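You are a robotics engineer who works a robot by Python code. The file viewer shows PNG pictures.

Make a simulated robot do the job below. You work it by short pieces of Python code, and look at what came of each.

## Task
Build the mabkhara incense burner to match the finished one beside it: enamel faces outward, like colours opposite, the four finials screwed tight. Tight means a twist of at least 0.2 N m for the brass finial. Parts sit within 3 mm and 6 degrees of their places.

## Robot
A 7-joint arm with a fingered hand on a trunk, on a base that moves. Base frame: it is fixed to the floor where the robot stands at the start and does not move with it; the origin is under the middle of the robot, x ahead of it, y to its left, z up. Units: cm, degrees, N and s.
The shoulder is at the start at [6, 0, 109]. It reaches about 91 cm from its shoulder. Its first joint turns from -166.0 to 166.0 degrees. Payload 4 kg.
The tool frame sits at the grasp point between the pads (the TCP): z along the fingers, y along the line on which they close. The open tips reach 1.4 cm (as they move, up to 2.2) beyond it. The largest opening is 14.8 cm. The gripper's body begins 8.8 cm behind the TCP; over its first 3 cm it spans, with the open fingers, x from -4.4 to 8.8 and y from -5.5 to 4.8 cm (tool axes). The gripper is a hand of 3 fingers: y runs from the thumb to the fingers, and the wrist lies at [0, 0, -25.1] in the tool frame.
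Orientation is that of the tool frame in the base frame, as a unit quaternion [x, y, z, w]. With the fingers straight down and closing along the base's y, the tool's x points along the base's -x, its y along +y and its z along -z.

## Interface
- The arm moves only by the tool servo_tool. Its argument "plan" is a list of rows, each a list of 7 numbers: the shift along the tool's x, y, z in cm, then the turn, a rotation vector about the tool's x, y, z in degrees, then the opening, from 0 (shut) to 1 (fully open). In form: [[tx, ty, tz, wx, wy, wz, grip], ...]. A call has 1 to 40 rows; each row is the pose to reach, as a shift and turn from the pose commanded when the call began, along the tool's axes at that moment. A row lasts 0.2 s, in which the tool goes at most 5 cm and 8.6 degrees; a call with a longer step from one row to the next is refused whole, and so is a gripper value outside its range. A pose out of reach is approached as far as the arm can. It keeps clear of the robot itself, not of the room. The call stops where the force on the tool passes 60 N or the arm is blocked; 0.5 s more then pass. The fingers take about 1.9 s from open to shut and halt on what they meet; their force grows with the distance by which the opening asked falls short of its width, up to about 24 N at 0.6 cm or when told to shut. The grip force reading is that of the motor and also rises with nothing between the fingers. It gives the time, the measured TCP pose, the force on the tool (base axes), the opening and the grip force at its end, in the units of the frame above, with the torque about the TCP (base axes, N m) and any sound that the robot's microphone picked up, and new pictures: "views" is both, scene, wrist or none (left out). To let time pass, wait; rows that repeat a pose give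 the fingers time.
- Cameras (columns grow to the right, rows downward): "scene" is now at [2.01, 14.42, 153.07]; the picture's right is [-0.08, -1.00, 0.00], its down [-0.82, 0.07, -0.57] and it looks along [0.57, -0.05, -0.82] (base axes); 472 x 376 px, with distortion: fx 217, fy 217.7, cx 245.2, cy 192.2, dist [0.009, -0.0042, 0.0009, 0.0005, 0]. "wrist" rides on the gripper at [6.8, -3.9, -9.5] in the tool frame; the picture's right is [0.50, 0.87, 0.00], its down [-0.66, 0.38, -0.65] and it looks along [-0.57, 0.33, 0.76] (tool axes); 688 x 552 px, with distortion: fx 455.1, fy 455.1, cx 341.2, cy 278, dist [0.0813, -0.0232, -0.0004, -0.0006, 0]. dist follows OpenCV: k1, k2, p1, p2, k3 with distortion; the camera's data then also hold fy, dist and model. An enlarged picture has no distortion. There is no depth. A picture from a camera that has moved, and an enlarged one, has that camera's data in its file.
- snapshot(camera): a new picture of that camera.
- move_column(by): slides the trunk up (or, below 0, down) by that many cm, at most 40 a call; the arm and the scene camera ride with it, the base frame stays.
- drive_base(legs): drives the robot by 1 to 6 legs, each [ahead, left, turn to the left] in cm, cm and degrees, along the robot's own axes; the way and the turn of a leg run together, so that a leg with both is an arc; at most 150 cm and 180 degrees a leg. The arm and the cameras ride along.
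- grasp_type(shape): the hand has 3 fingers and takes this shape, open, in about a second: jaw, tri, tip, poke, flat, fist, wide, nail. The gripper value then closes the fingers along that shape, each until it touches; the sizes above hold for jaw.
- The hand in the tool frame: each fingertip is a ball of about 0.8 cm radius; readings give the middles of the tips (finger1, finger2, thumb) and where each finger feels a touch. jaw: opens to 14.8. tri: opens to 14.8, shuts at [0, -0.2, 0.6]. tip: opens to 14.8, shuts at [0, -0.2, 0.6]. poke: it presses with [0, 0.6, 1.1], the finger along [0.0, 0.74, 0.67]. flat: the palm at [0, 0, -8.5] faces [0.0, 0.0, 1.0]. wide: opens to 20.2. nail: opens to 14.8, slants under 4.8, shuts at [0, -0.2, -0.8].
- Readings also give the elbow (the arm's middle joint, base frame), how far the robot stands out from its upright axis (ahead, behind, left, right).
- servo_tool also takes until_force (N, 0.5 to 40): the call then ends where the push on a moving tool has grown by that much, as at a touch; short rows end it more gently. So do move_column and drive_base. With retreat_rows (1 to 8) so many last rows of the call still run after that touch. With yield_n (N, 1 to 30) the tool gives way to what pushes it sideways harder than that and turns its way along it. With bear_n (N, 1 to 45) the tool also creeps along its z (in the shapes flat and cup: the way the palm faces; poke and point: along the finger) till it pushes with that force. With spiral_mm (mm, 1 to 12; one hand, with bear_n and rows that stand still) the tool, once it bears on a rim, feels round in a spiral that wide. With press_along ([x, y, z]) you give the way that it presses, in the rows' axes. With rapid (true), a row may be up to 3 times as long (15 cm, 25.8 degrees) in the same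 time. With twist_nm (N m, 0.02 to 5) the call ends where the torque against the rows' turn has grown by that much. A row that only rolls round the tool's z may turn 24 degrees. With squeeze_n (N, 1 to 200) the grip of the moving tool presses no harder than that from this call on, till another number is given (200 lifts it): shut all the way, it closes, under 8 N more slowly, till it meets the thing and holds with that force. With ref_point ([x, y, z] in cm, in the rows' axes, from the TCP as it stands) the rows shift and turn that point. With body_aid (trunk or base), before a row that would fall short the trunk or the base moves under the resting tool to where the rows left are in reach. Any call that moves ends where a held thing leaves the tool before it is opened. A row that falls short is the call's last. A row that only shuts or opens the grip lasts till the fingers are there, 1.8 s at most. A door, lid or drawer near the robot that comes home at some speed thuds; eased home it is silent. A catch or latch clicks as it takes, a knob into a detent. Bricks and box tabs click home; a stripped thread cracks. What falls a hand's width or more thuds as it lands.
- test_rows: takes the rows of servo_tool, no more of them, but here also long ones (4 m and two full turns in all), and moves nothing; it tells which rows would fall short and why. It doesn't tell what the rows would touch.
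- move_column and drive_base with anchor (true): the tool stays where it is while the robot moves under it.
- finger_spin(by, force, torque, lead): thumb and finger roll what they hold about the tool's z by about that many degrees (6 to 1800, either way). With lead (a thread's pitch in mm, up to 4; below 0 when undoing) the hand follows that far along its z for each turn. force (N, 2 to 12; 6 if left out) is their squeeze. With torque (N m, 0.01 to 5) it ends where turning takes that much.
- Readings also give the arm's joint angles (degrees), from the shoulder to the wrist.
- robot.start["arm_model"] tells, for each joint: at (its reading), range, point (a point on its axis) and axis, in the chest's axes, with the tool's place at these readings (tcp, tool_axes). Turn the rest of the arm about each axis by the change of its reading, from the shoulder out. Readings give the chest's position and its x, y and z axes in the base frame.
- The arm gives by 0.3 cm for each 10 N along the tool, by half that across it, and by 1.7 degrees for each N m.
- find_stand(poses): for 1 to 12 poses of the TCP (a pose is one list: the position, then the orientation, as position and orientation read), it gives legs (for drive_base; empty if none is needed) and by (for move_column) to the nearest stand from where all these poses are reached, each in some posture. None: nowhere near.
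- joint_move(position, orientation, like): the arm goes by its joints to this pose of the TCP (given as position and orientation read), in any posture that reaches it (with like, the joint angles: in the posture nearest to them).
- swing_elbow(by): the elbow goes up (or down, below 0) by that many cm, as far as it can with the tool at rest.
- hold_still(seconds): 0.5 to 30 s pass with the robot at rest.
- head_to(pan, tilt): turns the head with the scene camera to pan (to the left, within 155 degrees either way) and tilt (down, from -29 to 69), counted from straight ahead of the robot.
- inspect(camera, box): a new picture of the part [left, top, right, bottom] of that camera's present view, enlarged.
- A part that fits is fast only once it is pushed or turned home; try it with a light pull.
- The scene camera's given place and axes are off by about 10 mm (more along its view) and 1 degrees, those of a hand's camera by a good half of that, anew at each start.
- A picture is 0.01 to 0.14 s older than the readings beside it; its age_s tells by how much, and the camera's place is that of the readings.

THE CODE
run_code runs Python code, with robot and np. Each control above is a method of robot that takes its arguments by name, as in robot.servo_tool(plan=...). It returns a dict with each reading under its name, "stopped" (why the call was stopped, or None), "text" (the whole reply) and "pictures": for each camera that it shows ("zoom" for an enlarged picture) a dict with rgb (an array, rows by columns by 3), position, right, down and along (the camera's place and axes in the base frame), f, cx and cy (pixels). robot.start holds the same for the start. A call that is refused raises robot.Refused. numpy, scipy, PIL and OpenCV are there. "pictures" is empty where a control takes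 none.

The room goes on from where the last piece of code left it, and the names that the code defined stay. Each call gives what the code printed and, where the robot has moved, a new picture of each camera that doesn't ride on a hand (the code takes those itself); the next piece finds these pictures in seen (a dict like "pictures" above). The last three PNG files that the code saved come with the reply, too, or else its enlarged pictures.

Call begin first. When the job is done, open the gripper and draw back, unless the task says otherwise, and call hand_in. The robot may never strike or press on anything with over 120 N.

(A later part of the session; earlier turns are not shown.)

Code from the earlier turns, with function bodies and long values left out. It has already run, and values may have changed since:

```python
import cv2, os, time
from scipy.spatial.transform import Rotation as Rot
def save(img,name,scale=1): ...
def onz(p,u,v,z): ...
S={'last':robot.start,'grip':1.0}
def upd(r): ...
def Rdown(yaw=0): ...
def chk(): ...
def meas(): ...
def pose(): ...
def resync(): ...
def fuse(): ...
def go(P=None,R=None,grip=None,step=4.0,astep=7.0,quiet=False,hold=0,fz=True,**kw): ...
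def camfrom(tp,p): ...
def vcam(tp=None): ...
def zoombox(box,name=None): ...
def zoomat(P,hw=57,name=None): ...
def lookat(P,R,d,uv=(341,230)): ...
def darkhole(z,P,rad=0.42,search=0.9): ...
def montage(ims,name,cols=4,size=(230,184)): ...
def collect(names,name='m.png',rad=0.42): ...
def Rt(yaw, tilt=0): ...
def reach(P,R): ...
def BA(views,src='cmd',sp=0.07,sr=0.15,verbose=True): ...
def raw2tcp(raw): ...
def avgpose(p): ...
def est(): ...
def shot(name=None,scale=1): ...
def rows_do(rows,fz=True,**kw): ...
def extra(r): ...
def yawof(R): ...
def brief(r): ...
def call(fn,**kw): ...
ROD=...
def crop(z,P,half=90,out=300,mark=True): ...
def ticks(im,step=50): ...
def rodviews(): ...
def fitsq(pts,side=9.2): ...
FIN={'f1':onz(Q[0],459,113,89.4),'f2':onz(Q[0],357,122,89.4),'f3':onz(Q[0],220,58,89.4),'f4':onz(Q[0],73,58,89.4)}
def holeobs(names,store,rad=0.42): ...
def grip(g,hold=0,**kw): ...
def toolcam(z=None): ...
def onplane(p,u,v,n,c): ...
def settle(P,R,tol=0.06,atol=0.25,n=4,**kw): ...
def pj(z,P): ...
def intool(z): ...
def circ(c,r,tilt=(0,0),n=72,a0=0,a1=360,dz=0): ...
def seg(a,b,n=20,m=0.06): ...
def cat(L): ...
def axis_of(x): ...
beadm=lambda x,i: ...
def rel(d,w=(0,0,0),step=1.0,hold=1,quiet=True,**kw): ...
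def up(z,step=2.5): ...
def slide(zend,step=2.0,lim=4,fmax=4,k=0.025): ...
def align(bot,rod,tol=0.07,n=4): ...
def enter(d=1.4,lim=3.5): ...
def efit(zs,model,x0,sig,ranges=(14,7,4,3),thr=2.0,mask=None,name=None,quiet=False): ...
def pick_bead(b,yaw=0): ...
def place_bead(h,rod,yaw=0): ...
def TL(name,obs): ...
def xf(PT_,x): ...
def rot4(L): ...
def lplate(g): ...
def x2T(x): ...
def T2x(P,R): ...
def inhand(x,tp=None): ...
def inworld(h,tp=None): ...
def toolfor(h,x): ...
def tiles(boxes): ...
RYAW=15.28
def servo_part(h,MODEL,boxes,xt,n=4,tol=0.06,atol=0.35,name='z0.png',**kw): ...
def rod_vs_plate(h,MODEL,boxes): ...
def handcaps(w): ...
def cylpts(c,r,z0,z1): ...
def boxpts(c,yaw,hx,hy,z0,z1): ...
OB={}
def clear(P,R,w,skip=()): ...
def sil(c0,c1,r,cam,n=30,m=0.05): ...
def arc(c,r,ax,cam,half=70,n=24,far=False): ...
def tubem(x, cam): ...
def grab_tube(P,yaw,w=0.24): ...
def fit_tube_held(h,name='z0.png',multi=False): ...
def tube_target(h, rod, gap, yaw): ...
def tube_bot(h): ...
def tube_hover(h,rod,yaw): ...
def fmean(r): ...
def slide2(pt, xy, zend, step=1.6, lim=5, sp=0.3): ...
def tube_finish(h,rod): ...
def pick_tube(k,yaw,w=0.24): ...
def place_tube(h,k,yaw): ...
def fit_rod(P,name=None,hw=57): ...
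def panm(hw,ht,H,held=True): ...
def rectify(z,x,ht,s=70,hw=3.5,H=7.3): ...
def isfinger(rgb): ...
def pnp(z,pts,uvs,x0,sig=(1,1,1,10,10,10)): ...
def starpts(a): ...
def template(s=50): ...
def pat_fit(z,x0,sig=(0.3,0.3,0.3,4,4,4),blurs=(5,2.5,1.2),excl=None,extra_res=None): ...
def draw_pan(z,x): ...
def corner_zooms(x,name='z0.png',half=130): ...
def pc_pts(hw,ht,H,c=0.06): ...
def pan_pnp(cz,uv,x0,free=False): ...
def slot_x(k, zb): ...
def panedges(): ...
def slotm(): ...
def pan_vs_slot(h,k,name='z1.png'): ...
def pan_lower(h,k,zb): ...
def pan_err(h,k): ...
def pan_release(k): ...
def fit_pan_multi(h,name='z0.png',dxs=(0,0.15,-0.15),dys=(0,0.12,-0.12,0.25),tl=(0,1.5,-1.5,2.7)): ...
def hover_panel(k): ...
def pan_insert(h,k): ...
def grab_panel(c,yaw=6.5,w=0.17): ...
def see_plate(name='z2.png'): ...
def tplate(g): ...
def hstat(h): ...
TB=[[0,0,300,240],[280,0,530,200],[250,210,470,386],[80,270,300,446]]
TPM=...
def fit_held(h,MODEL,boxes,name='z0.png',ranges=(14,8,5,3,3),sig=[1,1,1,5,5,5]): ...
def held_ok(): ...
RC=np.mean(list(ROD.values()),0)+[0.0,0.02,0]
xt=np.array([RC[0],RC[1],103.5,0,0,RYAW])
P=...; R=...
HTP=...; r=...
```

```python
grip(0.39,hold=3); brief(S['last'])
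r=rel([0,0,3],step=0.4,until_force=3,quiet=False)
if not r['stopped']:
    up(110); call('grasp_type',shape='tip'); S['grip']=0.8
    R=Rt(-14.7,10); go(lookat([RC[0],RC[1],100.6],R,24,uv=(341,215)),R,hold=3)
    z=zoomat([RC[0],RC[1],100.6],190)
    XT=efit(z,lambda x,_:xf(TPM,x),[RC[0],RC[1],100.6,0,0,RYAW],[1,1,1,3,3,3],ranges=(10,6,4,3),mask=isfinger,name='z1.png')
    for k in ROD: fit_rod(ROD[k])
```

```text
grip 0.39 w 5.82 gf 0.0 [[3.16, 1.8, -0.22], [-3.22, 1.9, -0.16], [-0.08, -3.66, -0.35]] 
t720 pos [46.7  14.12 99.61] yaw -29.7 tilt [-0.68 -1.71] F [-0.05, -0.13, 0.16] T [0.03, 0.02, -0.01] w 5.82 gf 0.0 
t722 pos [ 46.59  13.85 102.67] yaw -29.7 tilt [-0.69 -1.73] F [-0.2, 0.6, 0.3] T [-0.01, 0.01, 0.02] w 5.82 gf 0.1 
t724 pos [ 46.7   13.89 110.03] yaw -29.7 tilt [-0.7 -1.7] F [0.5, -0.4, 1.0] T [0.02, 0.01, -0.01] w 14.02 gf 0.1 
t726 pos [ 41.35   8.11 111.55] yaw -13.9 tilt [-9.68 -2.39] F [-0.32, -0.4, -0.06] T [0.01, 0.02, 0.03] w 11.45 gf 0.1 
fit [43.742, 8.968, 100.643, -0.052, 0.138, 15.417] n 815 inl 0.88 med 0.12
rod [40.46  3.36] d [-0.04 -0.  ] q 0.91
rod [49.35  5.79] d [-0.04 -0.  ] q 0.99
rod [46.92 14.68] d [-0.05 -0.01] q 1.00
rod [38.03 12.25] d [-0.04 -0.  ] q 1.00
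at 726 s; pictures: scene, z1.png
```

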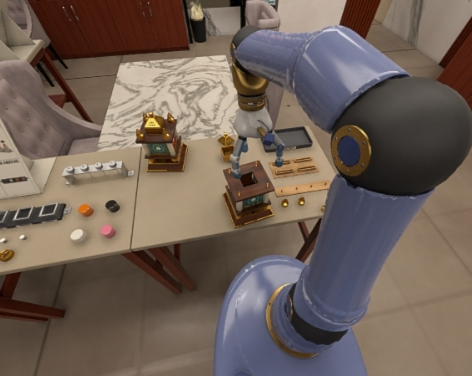

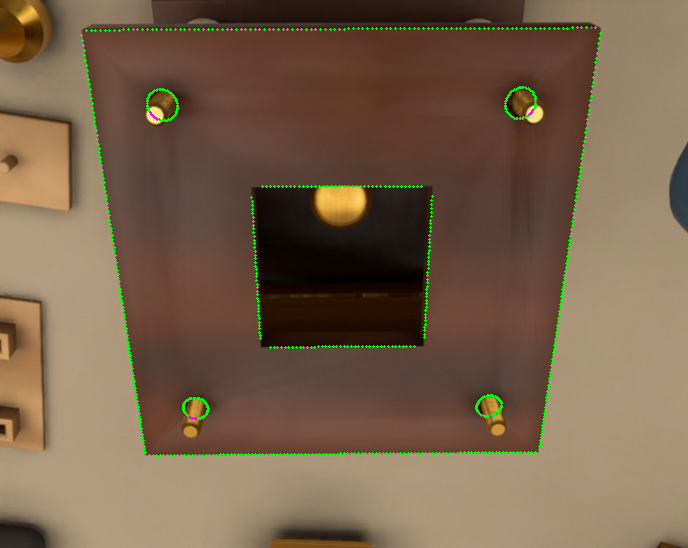

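```python
OB['top']=boxpts(RC,RYAW,6.4,6.4,99.6,100.6)
for k in ['panS0','panS1','panS2','panS3']: pass
z=zoomat(ROD['BR']-[0,0,0.7],57); save(crop(z,ROD['BR']-[0,0,0.7],130,520)['rgb'],'z0.png')
print(pj(z,[ROD['BR']+[-0.3,0,-0.2],ROD['BR']+[-0.3,0,-1.2]])*2)
go([42,-8,110],Rdown(-30),quiet=True)
R=Rt(-50,-15); P=lookat([43,-11,87],R,20,uv=(341,200)); print(P,clear(P,R,11.8))
go([P[0],P[1],104],R,quiet=True); go(P,R,hold=3,step=2.5)
FZ=[zoomat([43,-11.1,87],70,'z1.png')]; _=shot('w.png',0.7)
```

```text
[[684.86 557.26]
 [715.18 440.95]]
[39.64 -9.84 93.57] (3.47, 'top')
t730 pos [39.75 -9.63 93.56] yaw -49.1 tilt [13.81 -5.26] F [0.14, -0.09, -0.3] T [0.0, 0.0, 0.0] w 11.54 gf 0.0
at 730 s; pictures: scene, z0.png, z1.png, w.png
```

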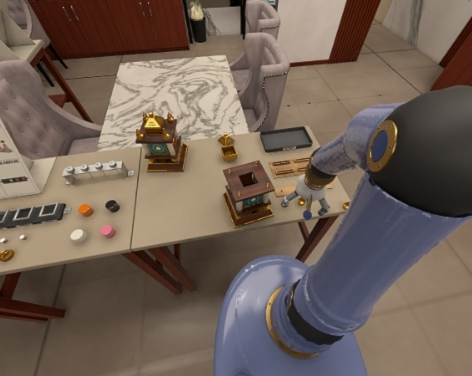

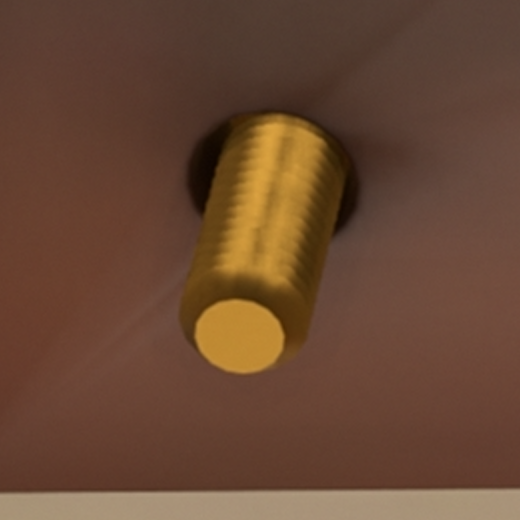

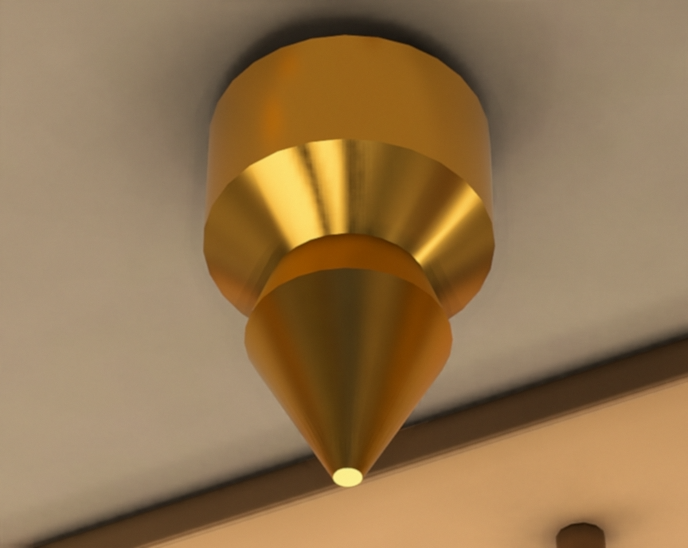

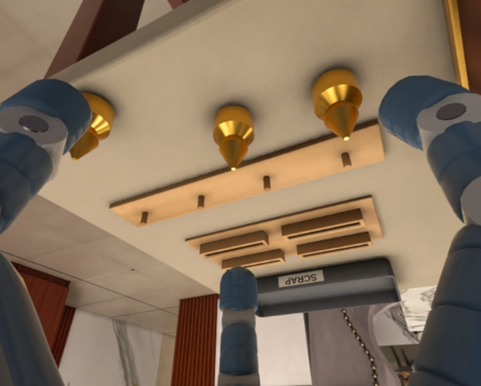

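```python
def finm(x,cam,g):
    R_,h1,r2,h2,r3,h3,r4,h4=g
    u=Rot.from_rotvec(np.radians([x[3],x[4],0])).apply([0,0,1]); c=np.array(x[:3])
    return cat([arc(c+0.03*u,R_,u,cam,75,30),arc(c+h1*u,R_,u,cam,125,50),arc(c+h2*u,r2,u,cam,50,16),arc(c+h3*u,r3,u,cam,100,36),circ(c+h4*u,r4,x[3:5],n=24)]+sil(c,c+h1*u,R_,cam,8,0.2))
z=FZ[0]
tip=onz(z,347,477,89.4); print(tip)
def hz(uv,r):
    # height of near point of a ring with radius r
    v=z['position']-tip; v[2]=0; v/=np.linalg.norm(v); return onplane(z,*uv,v,tip@v+r)[2]-85
s=lambda h: np.dot(np.array([tip[0],tip[1],85+h])-z['position'],z['along'])/z['f']
R_=145*s(1.4); r3=103*s(2.6); r2=0.58
g0=[R_,hz((348,139),R_),r2,hz((348,234),r2),r3,hz((348,268),r3),15*s(4.4),4.4]; print(g0,hz((348,35),R_))
x=efit(z,lambda x,_:finm(x,z['position'],x[5:]),[tip[0],tip[1],85,0,0]+g0,[1,1,0,0,0]+[.3]*8,ranges=(12,7,4,3),mask=isfinger,name='z1.png')
```

```text
[ 42.89 -11.03  89.4 ]
[np.float64(1.290831575743569), np.float64(1.8428570278441327), 0.58, np.float64(2.2303516595932535), np.float64(0.8858749072516723), np.float64(2.921875723558557), np.float64(0.12222582064916272), 4.4] 0.5533553049633753
fit [43.108, -11.116, 85.0, 0.0, 0.0, 1.299, 1.594, 0.695, 2.095, 0.897, 2.701, 0.121, 4.209] n 172 inl 0.97 med 0.23
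at 730 s; pictures: z1.png
```

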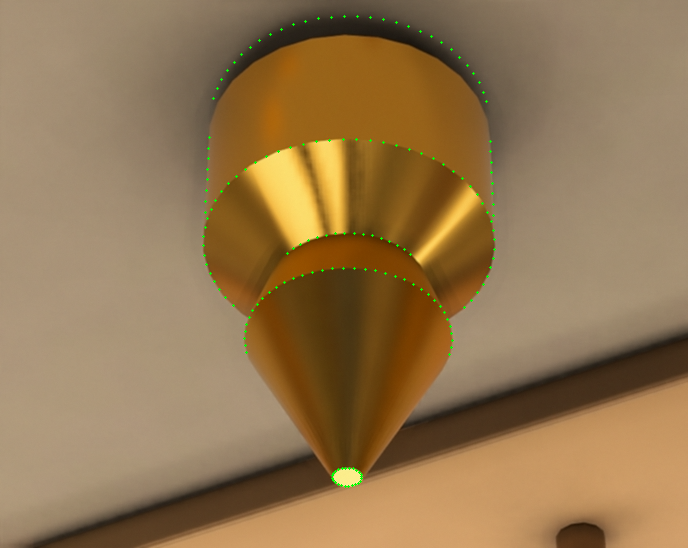

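```python
def finm(x,cam,g=None):
    # origin: centre of the shoulder ring
    u=Rot.from_rotvec(np.radians([x[3],x[4],0])).apply([0,0,1]); c=np.array(x[:3])
    return cat([arc(c-1.29*u,1.3,u,cam,70,24),arc(c,1.299,u,cam,125,50),arc(c+0.5*u,0.695,u,cam,50,16),arc(c+1.107*u,0.897,u,cam,100,36),circ(c+2.615*u,0.121,x[3:5],n=24)]+sil(c-1.29*u,c,1.3,cam,8,0.2))
for k in FIN: print(k,[(y,)+clear([FIN[k][0],FIN[k][1],86.8],Rdown(y),4.0,skip=(k,)) for y in range(-60,60,15)])
R=Rdown(30); up(100); go([43.1,-12.5,98],R,grip=0.5,quiet=True); go([43.1,-12.5,92.5],R,hold=3,step=2)
FZ.append(zoomat([43,-11.1,87],70))
x=efit(FZ,lambda x,i:finm(x,FZ[i]['position']),[43.05,-11.08,86.65,0,0],[1,1,1,0,0],ranges=(25,12,7,4,3),mask=isfinger,name='z1.png')
```

```text
f1 [(-60, 0.23, 'base'), (-45, 0.03, 'base'), (-30, 0.21, 'base'), (-15, 0.84, 'f2'), (0, 0.02, 'f2'), (15, 0.29, 'f2'), (30, 1.35, 'f2'), (45, 0.8, 'base')]
f2 [(-60, 0.02, 'f1'), (-45, 0.29, 'f1'), (-30, 1.35, 'f1'), (-15, 2.02, 'f3'), (0, 2.95, 'f3'), (15, 2.79, 'f1'), (30, 1.93, 'f1'), (45, 0.84, 'f1')]
f3 [(-60, 2.95, 'f2'), (-45, 4.15, 'f4'), (-30, 3.08, 'f4'), (-15, 1.94, 'f4'), (0, 1.43, 'f4'), (15, 1.84, 'f4'), (30, 1.88, 'f2'), (45, 2.02, 'f2')]
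f4 [(-60, 1.43, 'f3'), (-45, 1.84, 'f3'), (-30, 2.94, 'f3'), (-15, 4.05, 'f3'), (0, 5.0, 'f3'), (15, 4.15, 'f3'), (30, 3.08, 'f3'), (45, 1.94, 'f3')]
t735 pos [ 43.09 -12.56  92.61] yaw 29.8 tilt [0.02 0.1 ] F [0.46, 0.02, 0.02] T [0.01, 0.02, 0.02] w 7.43 gf 0.1 
fit [43.12, -11.117, 86.585, 0.0, 0.0] n 330 inl 0.67 med 0.66
at 735 s; pictures: scene, z1.png
```

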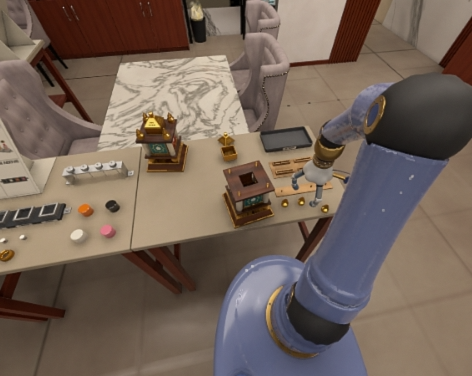

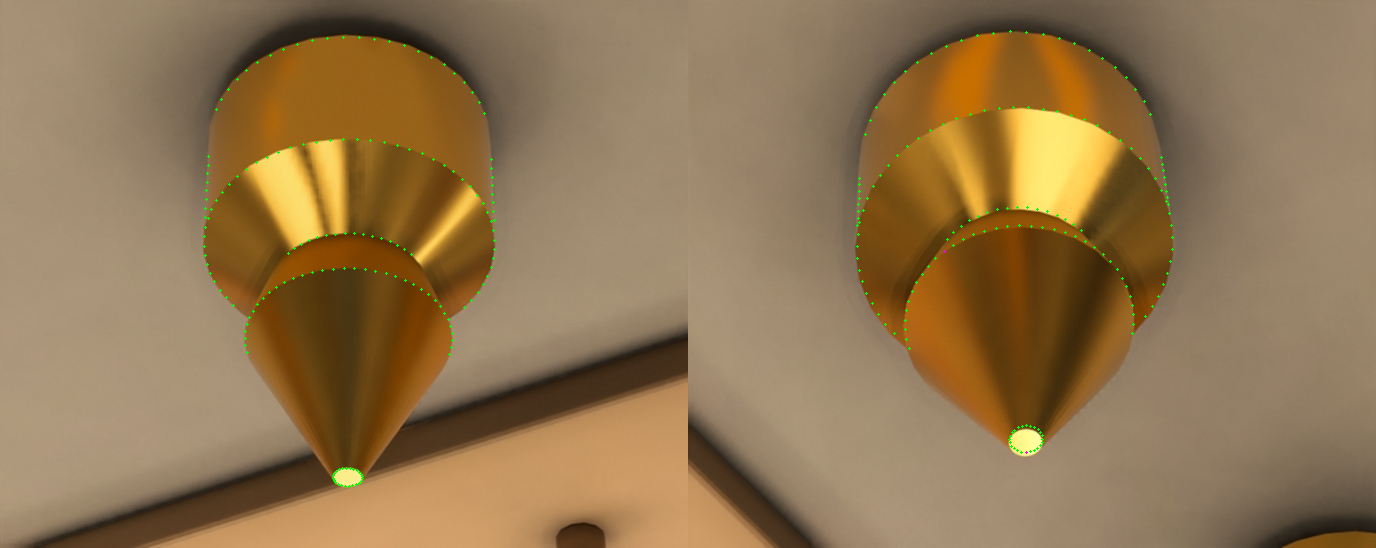

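```python
FIN['f2']=np.array([43.12,-11.12,89.2])
def fit_fin(x0,name='z0.png',sig=(1,1,1,6,6),multi=False,hw=90):
    z=zoomat(np.array(x0[:3])+[0,0,0.7],hw); best=None
    for dx,dy in ([(0,0),(.2,0),(-.2,0),(0,.2),(0,-.2)] if multi else [(0,0)]):
        x=efit(z,lambda x,i:finm(x,z['position']),np.array(x0[:5])+[dx,dy,0,0,0],sig,ranges=(20,10,6,4,3),mask=isfinger,quiet=True)
        n=np.all(S['ims'][0]==[0,255,0],axis=-1).sum()/5*S['inl']
        if best is None or n>best[0]: best=(n,x,S['ims'],S['inl'])
    n,x,S['ims'],S['inl']=best; S['score']=n
    print('fin',x,'score',int(n),'inl %.2f'%S['inl'])
    if name: save(S['ims'][0],name,0.7)
    return np.array(list(x)+[0])
def pick_fin(k,yaw,w=0.27):
    P=FIN[k].copy(); R=Rdown(yaw); p,r=pose()
    if p[2]>100 or np.hypot(*(p[:2]-P[:2]))>4:
        go([P[0],P[1],max(p[2],108)],R,grip=w,quiet=True)
    go([P[0],P[1],93],R,grip=w,quiet=True,hold=2,step=3)
    x=fit_fin([P[0],P[1],86.6,0,0],sig=(1,1,0,0,0),multi=True,name='z1.png')
    if S['score']<90: return None
    G=np.array([x[0],x[1],86.72])-R.apply([0,0.12,0]); print('clear',clear(G,R,w*14.8,skip=(k,)))
    settle(G+[0,0,3],R,tol=0.12,atol=0.4,n=2)
    r=go(G,R,step=0.6,until_force=3,quiet=True)
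    if r['stopped']: brief(r); return None
    settle(G,R,tol=0.1,atol=0.4,n=2)
    grip(0,hold=8,squeeze_n=10); OB.pop(k,None)
    h=inhand(x)
    rel([0,0,1.5],step=0.5); rel([0,0,4],step=1.5,hold=2,quiet=False)
    x=fit_fin(inworld(h),multi=True); h=inhand(x); print(h[0]); os.remove('z1.png')
    return h if S['score']>70 else None
HF=pick_fin('f2',5)
```

```text
fin [ 42.96 -11.12  86.6    0.     0.  ] score 158 inl 0.96
clear (3.21, 'f3')
settle 1 err [ 0.01 -0.21  0.01] [-0.12 -0.14  0.24]
settle 1 err [ 0.14 -0.05  0.04] [-0.33 -0.07  0.32]
grip 0 w 2.0 gf 9.9 [[1.72, 0.95, 0.63], [-1.71, 0.96, 0.67], [-0.02, -1.6, 0.45]] touch: [[1.26, 0.67, 0.61], [-1.12, 0.82, 0.72], [0.2, -1.1, 0.59]]
t746 pos [ 43.24 -11.27  92.12] yaw 5.2 tilt [ 0.06 -0.33] F [-0.19, 0.17, -0.22] T [-0.02, -0.01, -0.01] w 2.14 gf 10.1 touch: [[1.16, 0.77, 0.59], [-1.02, 0.89, 0.57], [0.14, -0.99, 0.48]]
fin [ 43.15 -10.97  92.15  -2.69  -0.1 ] score 103 inl 0.88
[ 0.06  0.3  -0.03]
at 746 s; pictures: scene, z0.png
```

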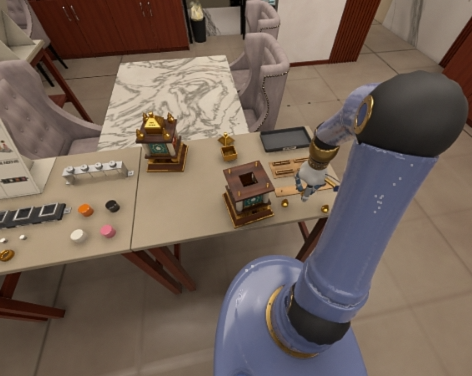

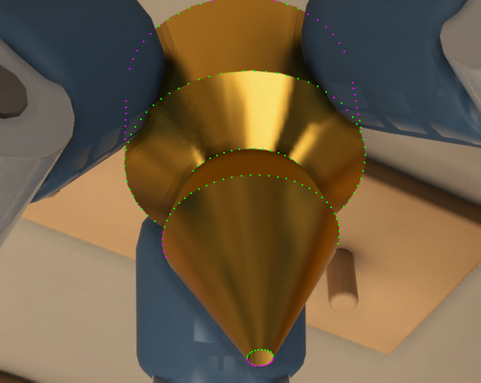

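```python
def fin_target(h,rod,gap,yaw):
    R=Rdown(yaw); u=(R*h[1]).apply([0,0,1]); ax=np.cross(u,[0,0,1]); R=Rot.from_rotvec(ax)*R
    return rod+[0,0,gap+1.6]-R.apply(h[0]),R
def fin_bot(h): return h[0]-1.6*h[1].apply([0,0,1])
def fin_hover(h,rod,yaw):
    P,R=fin_target(h,rod,2.8,yaw); p,r=pose()
    go([p[0],p[1],108],r,quiet=True); go([P[0],P[1],108],R,quiet=True); go(P,R,quiet=True,hold=2)
    h=inhand(fit_fin(inworld(h),hw=100)); P,R=fin_target(h,rod,2.8,yaw); go(P,R,quiet=True,hold=2)
    h=inhand(fit_fin(inworld(h),hw=100))
    e=align(fin_bot(h),rod); save(S['ims'][0],'z1.png',0.6)
    return h,e
HF,e=fin_hover(HF,ROD['BR'],60)
if e is not None:
    rel([0,0,-(e[2]-0.35)],step=1)
    r=rel([0,0,-1.3],step=0.08,until_force=2,hold=3,quiet=False)
    x=fit_fin(inworld(HF),hw=100,name='z2.png'); HF=inhand(x); p,R=pose(); print('bottom vs rod top',p+R.apply(fin_bot(HF))-ROD['BR'])
```

```text
fin [ 49.54   5.84 106.42   0.82  -0.08] score 104 inl 0.90
fin [ 49.4    5.71 106.55  -0.41   0.65] score 104 inl 0.87
rod [49.42  5.78] d [ 0.03 -0.01] q 0.93
  e [-0.04 -0.09  2.93]
rod [49.39  5.82] d [-0.01  0.03] q 0.95
  e [-0.03 -0.06  2.86]
t754 pos [ 49.64   5.68 103.5 ] yaw 59.7 tilt [-2.14  0.48] F [-0.3, -0.5, -1.2] T [-0.02, -0.01, 0.0] w 2.07 gf 10.1 touch: [[1.18, 0.77, 0.63], [-1.11, 0.72, 0.66], [0.07, -1.07, 0.55]] | stopped in row 8: the force on the tool changed by as much as was asked; the commanded pose now lies on the row's line, as far along as the tool got
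fin [ 49.42   5.75 103.53   0.62   2.04] score 109 inl 0.89
bottom vs rod top [-0.03 -0.03 -0.09]
at 755 s; pictures: scene, z0.png, z1.png, z2.png
```

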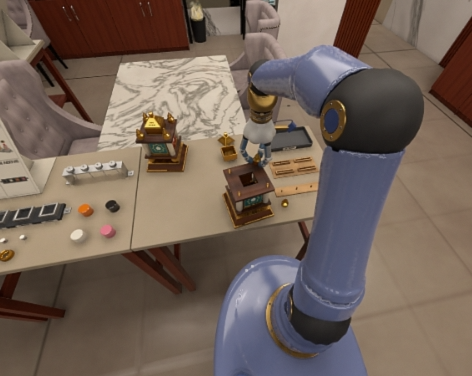

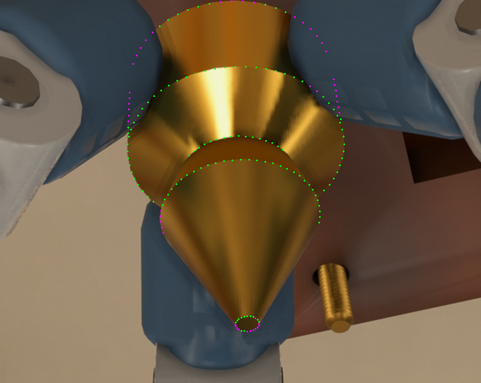

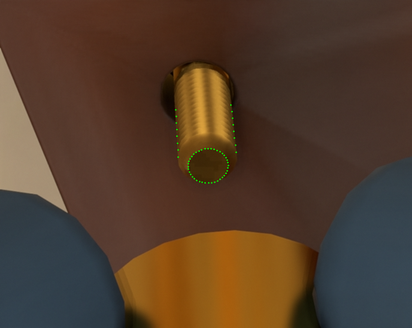

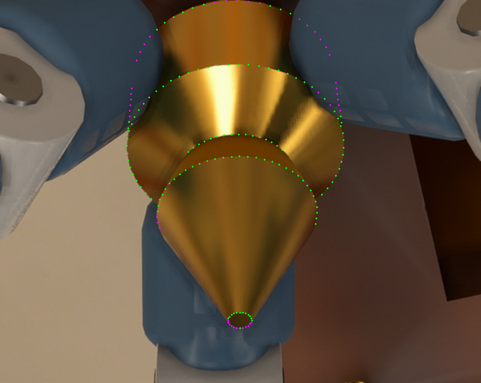

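```python
def fin_state(h,rod,name=None):
    x=fit_fin(inworld(h),hw=100,name=name); h=inhand(x); p,R=pose(); e=p+R.apply(fin_bot(h))-rod
    print('   bottom vs rod top',e,'F',fmean(S['last']),'T',S['last']['torque']); return h,x,e
def straighten(h,x,gain=1.0):
    p,R=pose(); b=p+R.apply(fin_bot(h)); dR=Rot.from_rotvec(-gain*np.radians([x[3],x[4],0]))
    return go(b+dR.apply(p-b),dR*R,quiet=True,hold=2,astep=0.7)
straighten(HF,x); HF,x,e=fin_state(HF,ROD['BR'])
r=rel([0,0,-0.8],step=0.06,until_force=3.5,hold=3,quiet=False)
r=upd(robot.hold_still(seconds=0.8)); est()
HF,x,e=fin_state(HF,ROD['BR'],'z2.png')
```

```text
fin [ 49.37   5.61 103.47   0.11  -0.49] score 106 inl 0.87
   bottom vs rod top [-0.01 -0.17 -0.16] F [-0.2   0.44 -0.62] T [0.0, -0.03, -0.01]
t759 pos [ 49.62   5.7  102.71] yaw 59.8 tilt [0.16 0.01] F [-0.31, 0.57, -0.52] T [0.02, 0.01, 0.01] w 2.13 gf 10.1 touch: [[1.22, 0.81, 0.68], [-1.11, 0.79, 0.54], [0.08, -0.98, 0.51]]
fin [ 49.41   5.79 102.73  -0.19  -0.6 ] score 111 inl 0.93
   bottom vs rod top [ 0.03 -0.01 -0.9 ] F [-0.13  0.3  -0.51] T [-0.01, -0.04, -0.02]
at 760 s; pictures: scene, z2.png
```

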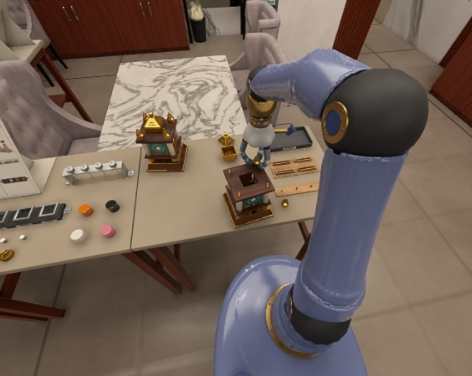

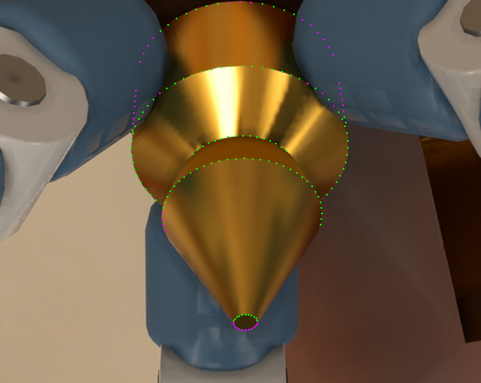

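```python
r=rel([0,0,-0.6],step=0.05,until_force=2.5,hold=3,quiet=False)
r=upd(robot.hold_still(seconds=0.8)); est(); print(extra(r))
HF,x,e=fin_state(HF,ROD['BR'],'z2.png')
```

```text
t761 pos [ 49.55   5.7  102.67] yaw 59.8 tilt [0.08 0.06] F [0.2, 3.3, -2.2] T [0.01, -0.01, 0.0] w 2.13 gf 9.7 touch: [[1.09, 0.8, 0.6], [-1.2, 0.9, 0.58], [-0.08, -0.96, 0.55]] | stopped in row 3: the force on the tool changed by as much as was asked; the commanded pose now lies on the row's line, as far along as the tool got
touch: [[1.03, 0.76, 0.66], [-1.21, 0.83, 0.6], [0.05, -0.99, 0.53]]
fin [ 49.35   5.83 102.67  -0.09   0.  ] score 116 inl 0.94
   bottom vs rod top [-0.04  0.04 -0.96] F [ 0.25  2.65 -1.53] T [0.01, 0.0, 0.02]
at 762 s; pictures: scene, z2.png
```

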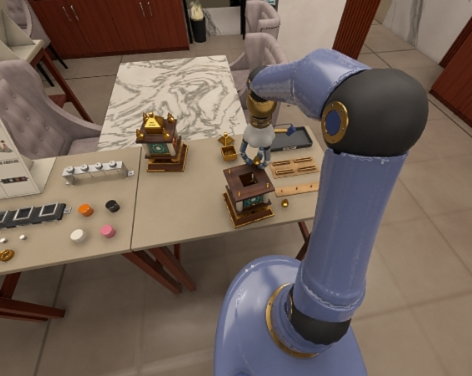

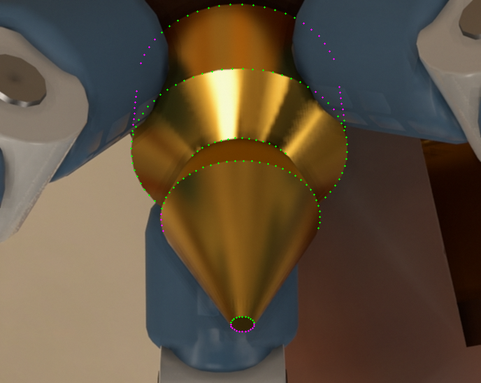

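```python
grip(0.24,hold=2); brief(S['last'])
x=fit_fin(x,hw=100,name=None)
R=Rdown(60); settle(np.array([x[0],x[1],x[2]+0.25])-R.apply([0,0.1,0]),R,tol=0.07,n=3)
x=fit_fin(x,hw=100,name=None); print('in tool',inhand(x)[0])
r=call('finger_spin',by=360,force=6,torque=0.12,lead=1.0)
x=fit_fin(x,hw=100,name='z2.png',multi=True); print('in tool',inhand(x)[0])
```

```text
grip 0.24 w 3.61 gf 0.0 [[2.24, 1.3, 0.59], [-2.15, 1.23, 0.56], [0.0, -2.48, 0.58]] 
t764 pos [ 49.64   5.54 102.74] yaw 59.7 tilt [0.11 0.03] F [0.03, 0.63, -0.27] T [0.04, 0.0, 0.0] w 3.61 gf 0.0 
fin [ 49.46   5.75 102.7   -0.05  -0.01] score 142 inl 0.96
settle 2 err [-0.04 -0.01 -0.06] [ 0.02  0.13 -0.12]
fin [ 49.37   5.76 102.63  -0.1   -0.06] score 149 inl 0.98
in tool [0.   0.15 0.26]
t785 pos [ 49.5    5.83 102.86] yaw -120.3 tilt [ 0.09 -0.14] F [0.0, -0.03, -0.28] T [0.0, -0.01, 0.01] w 3.11 gf 0.0 fingers rolled: 360.0 | strokes: 3
fin [ 49.4    5.86 102.59   0.08   0.03] score 140 inl 0.96
in tool [-0.02 -0.1   0.26]
at 785 s; pictures: scene, z2.png
```

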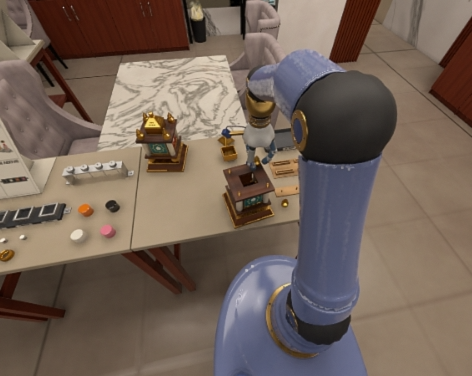

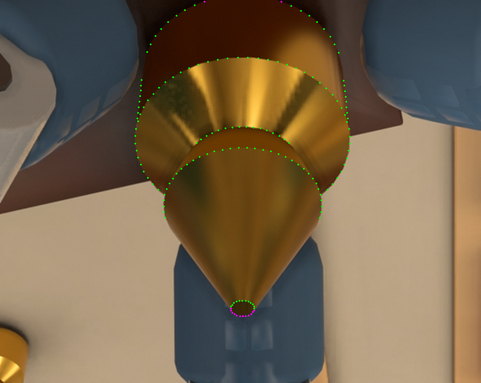

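```python
XT0=np.array([43.76,8.98,100.6,0,0,15.42])
def fin_height(k,zs0,name='z2.png'):
    rod=ROD[k]; z1=zoomat([rod[0],rod[1],zs0+0.5],100); z2=zoombox([0,0,688,400])
    xp=efit(z2,lambda x,_:xf(TPM,x),XT0,[.3,.3,.15,0,0,1],ranges=(6,4,3,3),mask=isfinger,quiet=True); i2=S['ims'][0]; q=S['inl']
    x=efit(z1,lambda x,i:finm(x,z1['position']),[rod[0],rod[1],zs0,0,0],[1,1,1,0,0],ranges=(25,12,6,4,3),mask=isfinger,quiet=True)
    print('plate d',(xp-XT0)[[0,1,2,5]],'q %.2f'%q,'fin d',x[:2]-rod[:2],'z %.2f'%x[2],'q %.2f'%S['inl'],'gap %.2f'%(x[2]-1.6-xp[2]))
    if name: save(np.hstack([cv2.resize(S['ims'][0],(480,384)),cv2.resize(i2,(int(384*i2.shape[1]/i2.shape[0]),384))]),name)
    return x
x=fin_height('BR',102.59,None)
r=call('finger_spin',by=720,force=6,torque=0.12,lead=1.0)
x=fin_height('BR',102.4); print(inhand(list(x)+[0])[0])
```

```text
plate d [0.02 0.08 0.11 0.35] q 0.87 fin d [0.01 0.07] z 102.60 q 0.95 gap 0.29
t835 pos [ 49.33   5.82 102.51] yaw -120.7 tilt [-0.25 -0.76] F [0.07, 0.17, 0.25] T [0.01, 0.04, 0.02] w 2.98 gf 0.1 fingers rolled: 720.0 | strokes: 6
plate d [-0.05  0.1   0.1   0.16] q 0.81 fin d [-0.08  0.08] z 102.39 q 0.95 gap 0.09
[ 0.04 -0.04  0.12]
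at 835 s; pictures: scene, z2.png
```

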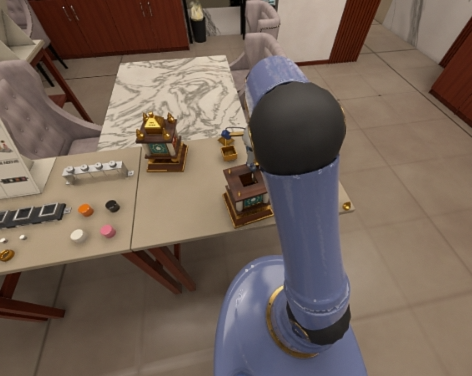

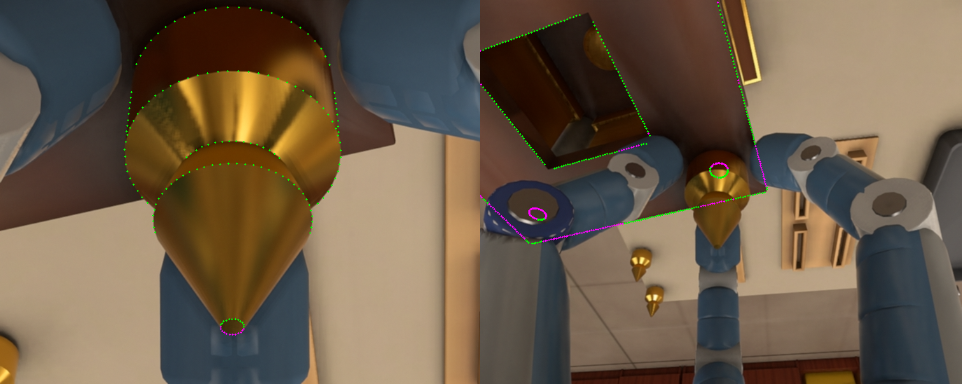

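```python
r=call('finger_spin',by=1080,force=6,torque=0.12,lead=1.0)
x=fin_height('BR',102.25); print(inhand(list(x)+[0])[0]); print(r['joint angles'],r['elbow'])
```

```text
t880 pos [ 49.45   5.85 102.28] yaw -155.1 tilt [-0.38 -0.7 ] F [0.06, 0.05, 0.19] T [-0.02, 0.0, 0.02] w 2.85 gf 0.2 fingers rolled: 386.0 | strokes: 6 | stopped: the twist at the wrist rose to the torque asked for
plate d [ 0.16  0.16  0.1  -0.17] q 0.77 fin d [0.11 0.08] z 102.29 q 0.97 gap -0.01
[ 0.06  0.   -0.01]
[-32.3, 20.1, -29.8, 101.0, 10.4, 62.2, 64.1] [19.29, 6.05, 139.67]
at 880 s; pictures: scene, z2.png
```

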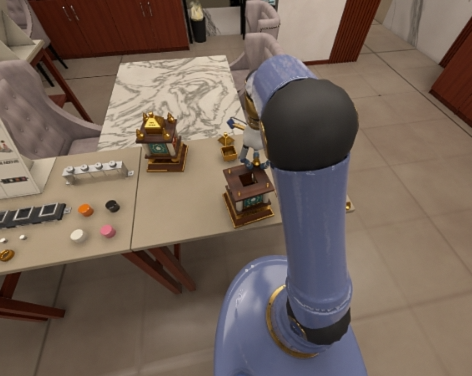

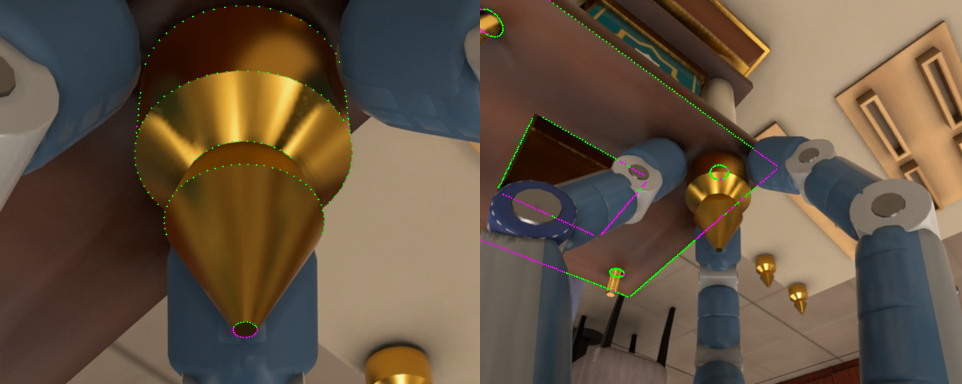

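```python
grip(0.27,hold=1); rel([0,0,4],step=1); up(110)
def finpts(k): return np.vstack([cylpts(ROD[k],1.3,100.6,102.2),cylpts(ROD[k],0.7,102.2,104.8)])
OB['finBR']=finpts('BR')
go([44,0,110],Rdown(-80),quiet=True)
def fin_seat(h,k,yaw=60):
    rod=ROD[k]
    h,e=fin_hover(h,rod,yaw); S['h']=h
    if e is None: return False
    rel([0,0,-(e[2]-0.35)],step=1)
    for i in range(6):
        r=rel([0,0,-0.7],step=0.06,until_force=2.5,hold=3)
        r2=upd(robot.hold_still(seconds=0.6)); est()
        h,x,e=fin_state(h,rod,'z2.png'); S['h']=h; S['x']=x
        if e[2]<-0.85 and r['stopped']: return True
        if e[2]<-1.2: return True
        if np.hypot(*x[3:5])>7: return False
        if np.hypot(*x[3:5])>1.2 and e[2]>-0.6: straighten(h,x,0.8)
        elif r['stopped']:
            f=fmean(r2)
            if f[2]>1.5 and e[2]>-0.3: return False
            rel([0.025*f[0],0.025*f[1],0])
    return False
HF=pick_fin('f3',-45)
if HF is not None: print(fin_seat(HF,'FL')); os.remove('z0.png')
```

```text
grip 0.27 w 3.98 gf 0.0 [[2.47, 1.41, 0.57], [-2.43, 1.42, 0.52], [0.03, -2.76, 0.6]] 
fin [ 39.2  -18.87  86.6    0.     0.  ] score 156 inl 0.94
clear (4.27, 'f4')
settle 1 err [-0.02 -0.19  0.15] [-0.18 -0.13 -0.33]
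settle 1 err [-0.13  0.13  0.12] [ 0.06 -0.17 -0.19]
grip 0 w 2.09 gf 7.1 [[1.59, 0.85, 0.65], [-1.71, 1.06, 0.62], [0.01, -1.65, 0.62]] touch: [[1.12, 0.59, 0.59], [-1.23, 0.7, 0.6], [0.02, -1.22, 0.5]]
t898 pos [ 39.02 -18.79  92.36] yaw -45.1 tilt [-0.36  0.03] F [0.19, -0.16, -0.54] T [0.02, 0.0, 0.02] w 2.11 gf 10.4 touch: [[1.15, 0.52, 0.51], [-1.16, 0.64, 0.67], [-0.01, -1.24, 0.65]]
fin [ 39.09 -18.83  92.32   1.1    0.67] score 97 inl 0.88
[-0.08  0.02  0.04]
fin [ 38.02  12.31 106.46  -0.15   0.29] score 104 inl 0.93
fin [ 38.12  12.11 106.32  -0.14  -0.31] score 105 inl 0.93
rod [38.15 12.19] d [ 0.07 -0.07] q 0.95
  e [-0.02 -0.08  2.72]
rod [38.11 12.29] d [0.03 0.03] q 0.91
  e [-0.   -0.02  2.72]
fin [ 38.15  12.24 103.34  -0.16  -0.25] score 107 inl 0.93
   bottom vs rod top [ 0.08 -0.02 -0.26] F [ 0.09 -0.28 -0.33] T [0.01, -0.01, -0.01]
fin [ 38.1   12.28 102.7    0.    -0.14] score 101 inl 0.91
   bottom vs rod top [ 0.02  0.03 -0.91] F [-0.14 -0.3  -2.49] T [0.0, 0.01, 0.03]
True
at 913 s; pictures: scene, z1.png, z2.png
```

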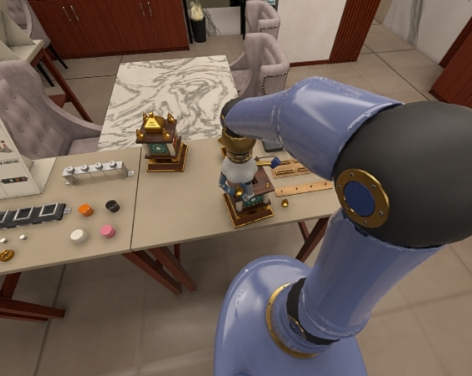

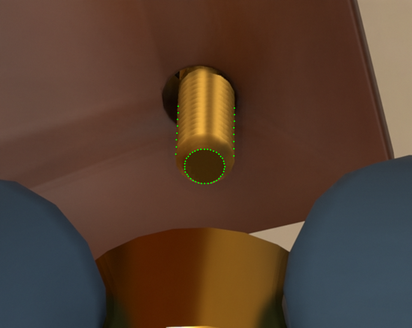

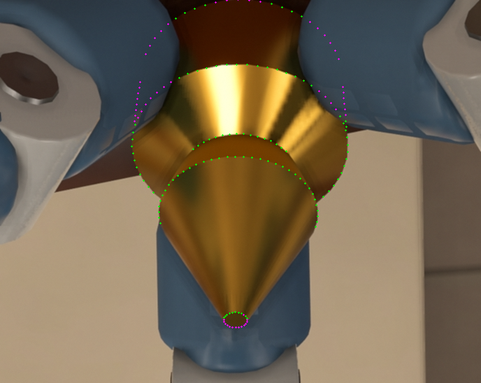

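```python
def fin_center(x,yaw,dz=0.3):
    x=fit_fin(x,hw=100,name=None,sig=(1,1,1,0,0) if True else None)
    R=Rdown(yaw); settle(np.array([x[0],x[1],x[2]+dz]),R,tol=0.08,n=3)
    x=fit_fin(x,hw=100,name=None,sig=(1,1,1,0,0)); print('in tool',inhand(x)[0]); return x
def fin_screw(k):
    x=S['x'].copy(); x[3:5]=0
    grip(0.24,hold=2); x=fin_center(x,yawof(pose()[1]))
    r=call('finger_spin',by=900,force=6,torque=0.12,lead=1.0)
    x=fin_height(k,x[2]-0.25); print(inhand(list(x)+[0])[0])
    if 'twist' not in r['text'] and 'slip' not in r['text']:
        x=fin_center(list(x)+[0],yawof(pose()[1]),0.25)
        r=call('finger_spin',by=1080,force=6,torque=0.12,lead=1.0)
        x=fin_height(k,102.28); print(inhand(list(x)+[0])[0])
    return r
r=fin_screw('FL')
```

```text
grip 0.24 w 3.4 gf 0.0 [[2.26, 1.29, 0.6], [-2.13, 1.24, 0.57], [0.03, -2.46, 0.61]] 
fin [ 38.09  12.28 102.68   0.     0.  ] score 143 inl 0.98
settle 2 err [-0.15 -0.    0.17] [0.24 0.42 0.04]
fin [ 38.02  12.26 102.74   0.     0.  ] score 150 inl 0.98
in tool [-0.02 -0.08  0.42]
t966 pos [ 38.08  12.35 102.69] yaw -120.3 tilt [-0.81 -0.06] F [-0.11, -0.21, -0.22] T [0.01, 0.02, -0.03] w 2.87 gf 0.0 fingers rolled: 900.0 | strokes: 6
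plate d [ 0.06  0.17  0.   -0.09] q 0.80 fin d [-0.01  0.13] z 102.39 q 0.95 gap 0.19
[ 0.02 -0.03  0.29]
fin [ 38.06  12.38 102.39   0.     0.  ] score 146 inl 0.96
settle 1 err [-0.03 -0.06  0.04] [-0.03 -0.05 -0.07]
fin [ 38.06  12.34 102.42   0.     0.  ] score 144 inl 0.94
in tool [0.03 0.02 0.26]
t1014 pos [ 38.13  12.32 102.39] yaw 177.2 tilt [-0.33 -0.07] F [0.17, -0.13, -0.36] T [0.0, -0.01, 0.02] w 2.95 gf 0.1 fingers rolled: 604.0 | strokes: 6 | stopped: the twist at the wrist rose to the torque asked for
plate d [ 0.09  0.13  0.02 -0.28] q 0.82 fin d [0.04 0.08] z 102.25 q 0.96 gap 0.03
[-0.01 -0.02  0.13]
at 1014 s; pictures: scene, z2.png
```

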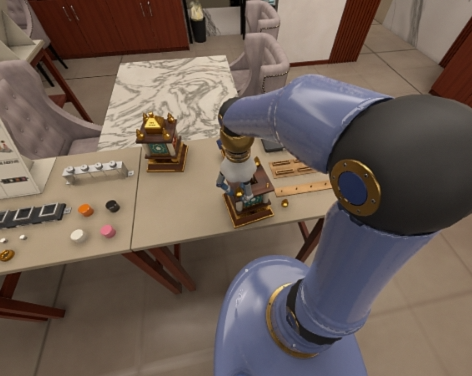

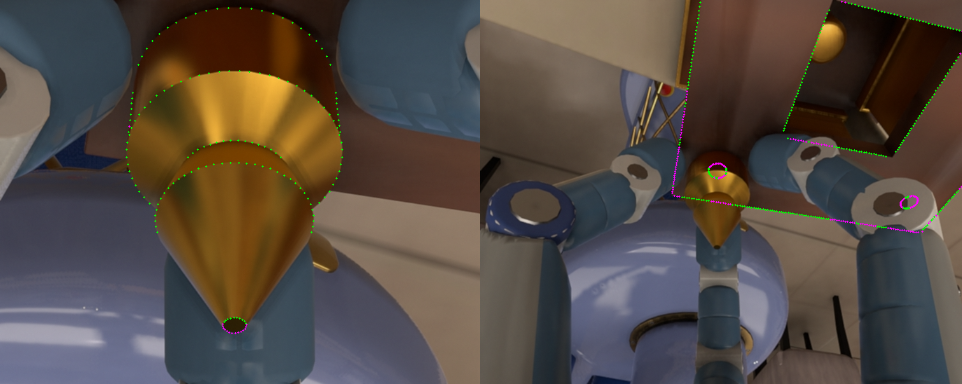

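```python
def leave():
    grip(0.27,hold=1); rel([0,0,4],step=1); up(111)
    j7=S['last']['joint angles'][6]; print('j7',j7)
    while S['last']['joint angles'][6]>0: rel([0,0,0],w=(0,0,70))
leave(); OB['finFL']=finpts('FL')
def fin_hover(h,rod,yaw):
    P,R=fin_target(h,rod,2.8,yaw); p,r=pose()
    go([p[0],p[1],109.5],r,quiet=True); go([P[0],P[1],109.5],R,quiet=True); go(P,R,quiet=True,hold=2)
    h=inhand(fit_fin(inworld(h),hw=100)); P,R=fin_target(h,rod,2.8,yaw); go(P,R,quiet=True,hold=2)
    h=inhand(fit_fin(inworld(h),hw=100))
    e=align(fin_bot(h),rod); save(S['ims'][0],'z1.png',0.6)
    return h,e
HF=pick_fin('f4',0)
if HF is not None:
    ok=fin_seat(HF,'BL'); print(ok); os.remove('z0.png')
```

```text
grip 0.27 w 3.91 gf 0.1 [[2.44, 1.35, 0.62], [-2.37, 1.41, 0.59], [0.0, -2.81, 0.57]] 
j7 113.6
fin [ 39.79 -27.21  86.6    0.     0.  ] score 123 inl 0.76
clear (17.93, 'f1')
settle 1 err [-0.04  0.02 -0.08] [-0.15 -0.2  -0.17]
settle 1 err [ 0.07 -0.11 -0.01] [-0.09  0.13  0.07]
grip 0 w 2.16 gf 7.0 [[1.71, 0.92, 0.58], [-1.74, 0.85, 0.58], [-0.03, -1.69, 0.59]] touch: [[1.17, 0.68, 0.62], [-1.08, 0.68, 0.67], [-0.14, -1.2, 0.56]]
t1035 pos [ 39.72 -27.4   92.16] yaw 0.2 tilt [ 0.02 -0.09] F [-0.4, 0.09, -0.68] T [0.01, 0.03, 0.03] w 2.11 gf 10.0 touch: [[1.13, 0.66, 0.59], [-1.17, 0.63, 0.52], [-0.1, -1.11, 0.63]]
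fin [ 39.74 -27.28  92.26   0.14  -0.59] score 114 inl 0.93
[-0.01  0.12 -0.1 ]
fin [ 47.12  14.78 106.6   -0.26   0.4 ] score 118 inl 0.92
fin [ 46.8   14.69 106.45   0.18   0.42] score 117 inl 0.91
rod [46.93 14.8 ] d [-0.04  0.11] q 0.88
  e [-0.14 -0.11  2.83]
rod [47.06 14.69] d [0.09 0.01] q 0.93
  e [-0.05 -0.05  2.69]
rod [47.01 14.7 ] d [0.04 0.01] q 0.96
  e [-0.04 -0.04  2.76]
fin [ 46.89  14.69 103.48  -0.35  -0.65] score 119 inl 0.93
   bottom vs rod top [-0.06 -0.   -0.14] F [0.7  0.07 0.31] T [-0.04, -0.01, -0.02]
fin [ 46.9   14.61 103.04  -0.36  -0.7 ] score 117 inl 0.93
   bottom vs rod top [-0.05 -0.09 -0.59] F [ 0.98 -0.44 -0.55] T [0.02, -0.04, -0.02]
fin [ 47.09  14.72 102.65  -0.05  -0.03] score 119 inl 0.94
   bottom vs rod top [ 0.12  0.03 -0.98] F [ 1.38  0.38 -1.9 ] T [-0.02, -0.01, -0.01]
True
at 1053 s; pictures: scene, z1.png, z2.png
```

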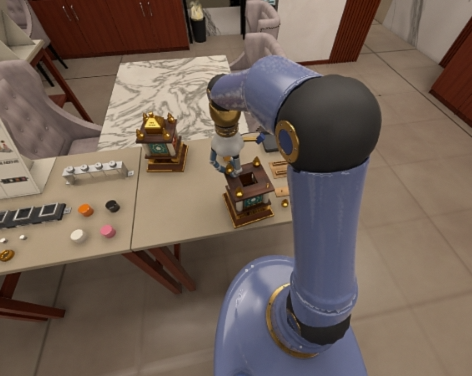

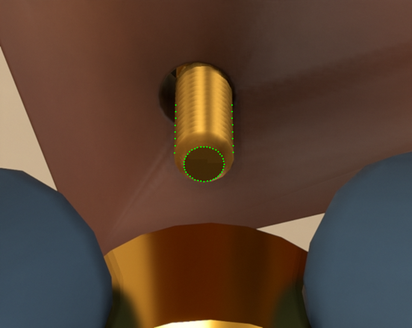

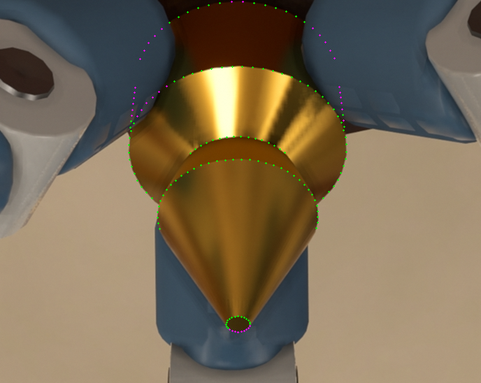

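```python
print(min(clear([ROD['BL'][0],ROD['BL'][1],102.3],Rdown(y),5.0,skip=('rodBL','tubeBL','top')) for y in range(0,120,10)))
r=fin_screw('BL')
```

```text
(1.45, 'panS2')
grip 0.24 w 3.63 gf 0.2 [[2.22, 1.26, 0.55], [-2.17, 1.29, 0.54], [-0.11, -2.64, 0.66]] 
fin [ 47.04  14.72 102.72   0.     0.  ] score 147 inl 0.97
settle 2 err [-0.02  0.11  0.02] [-0.14  0.24  0.13]
fin [ 46.91  14.72 102.68   0.     0.  ] score 149 inl 0.97
in tool [0.15 0.04 0.36]
t1107 pos [ 47.02  14.79 102.62] yaw -121.6 tilt [-0.48 -0.02] F [0.02, 0.04, 0.45] T [0.0, -0.01, 0.0] w 2.93 gf 0.0 fingers rolled: 900.0 | strokes: 6
plate d [ 0.1   0.21  0.03 -0.33] q 0.80 fin d [0.03 0.11] z 102.37 q 0.97 gap 0.14
[-0.   -0.02  0.25]
fin [ 47.    14.79 102.37   0.     0.  ] score 145 inl 0.96
settle 2 err [ 0.02 -0.1  -0.05] [-0.16  0.07 -0.05]
fin [ 46.96  14.7  102.34   0.     0.  ] score 146 inl 0.97
in tool [-0.02 -0.05  0.23]
t1161 pos [ 46.98  14.66 102.32] yaw -100.5 tilt [-0.16 -0.52] F [1.03, -0.42, -0.3] T [0.03, 0.01, 0.0] w 2.78 gf 0.0 touch: [[1.16, 0.7, 0.51], [-1.08, 0.48, 0.53], [0.15, -1.26, 0.46]] | fingers rolled: 691.0 | strokes: 7 | stopped: the twist at the wrist rose to the torque asked for
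plate d [-0.03  0.15  0.04 -0.18] q 0.80 fin d [-0.06  0.08] z 102.24 q 0.95 gap -0.01
[ 0.09 -0.09  0.08]
at 1161 s; pictures: scene, z2.png
```

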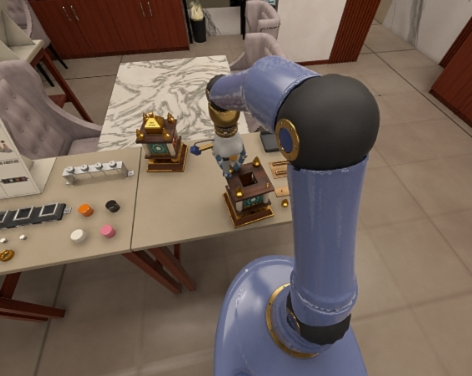

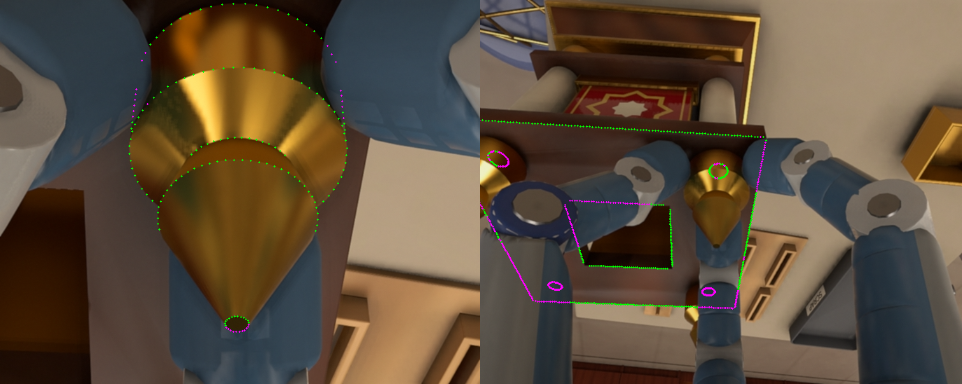

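```python
leave(); OB['finBL']=finpts('BL')
for y in (0,10,15,20,30):
    print(y,min(clear([FIN['f1'][0],FIN['f1'][1],z],Rdown(y),4.0,skip=('f1',)) for z in np.arange(86.7,108,1.5)))
X=np.vstack([OB['top'],OB['finBR'],OB['rodFR']]); print(np.hypot(*(X[:,:2]-FIN['f1'][:2]).T).min())
```

```text
grip 0.27 w 3.86 gf 0.1 [[2.38, 1.35, 0.67], [-2.49, 1.32, 0.62], [-0.02, -2.8, 0.64]] 
j7 30.9
0 (2.46, 'top')
10 (3.07, 'base')
15 (2.76, 'top')
20 (2.34, 'top')
30 (1.58, 'top')
6.6276941655783155
at 1166 s; pictures: scene
```

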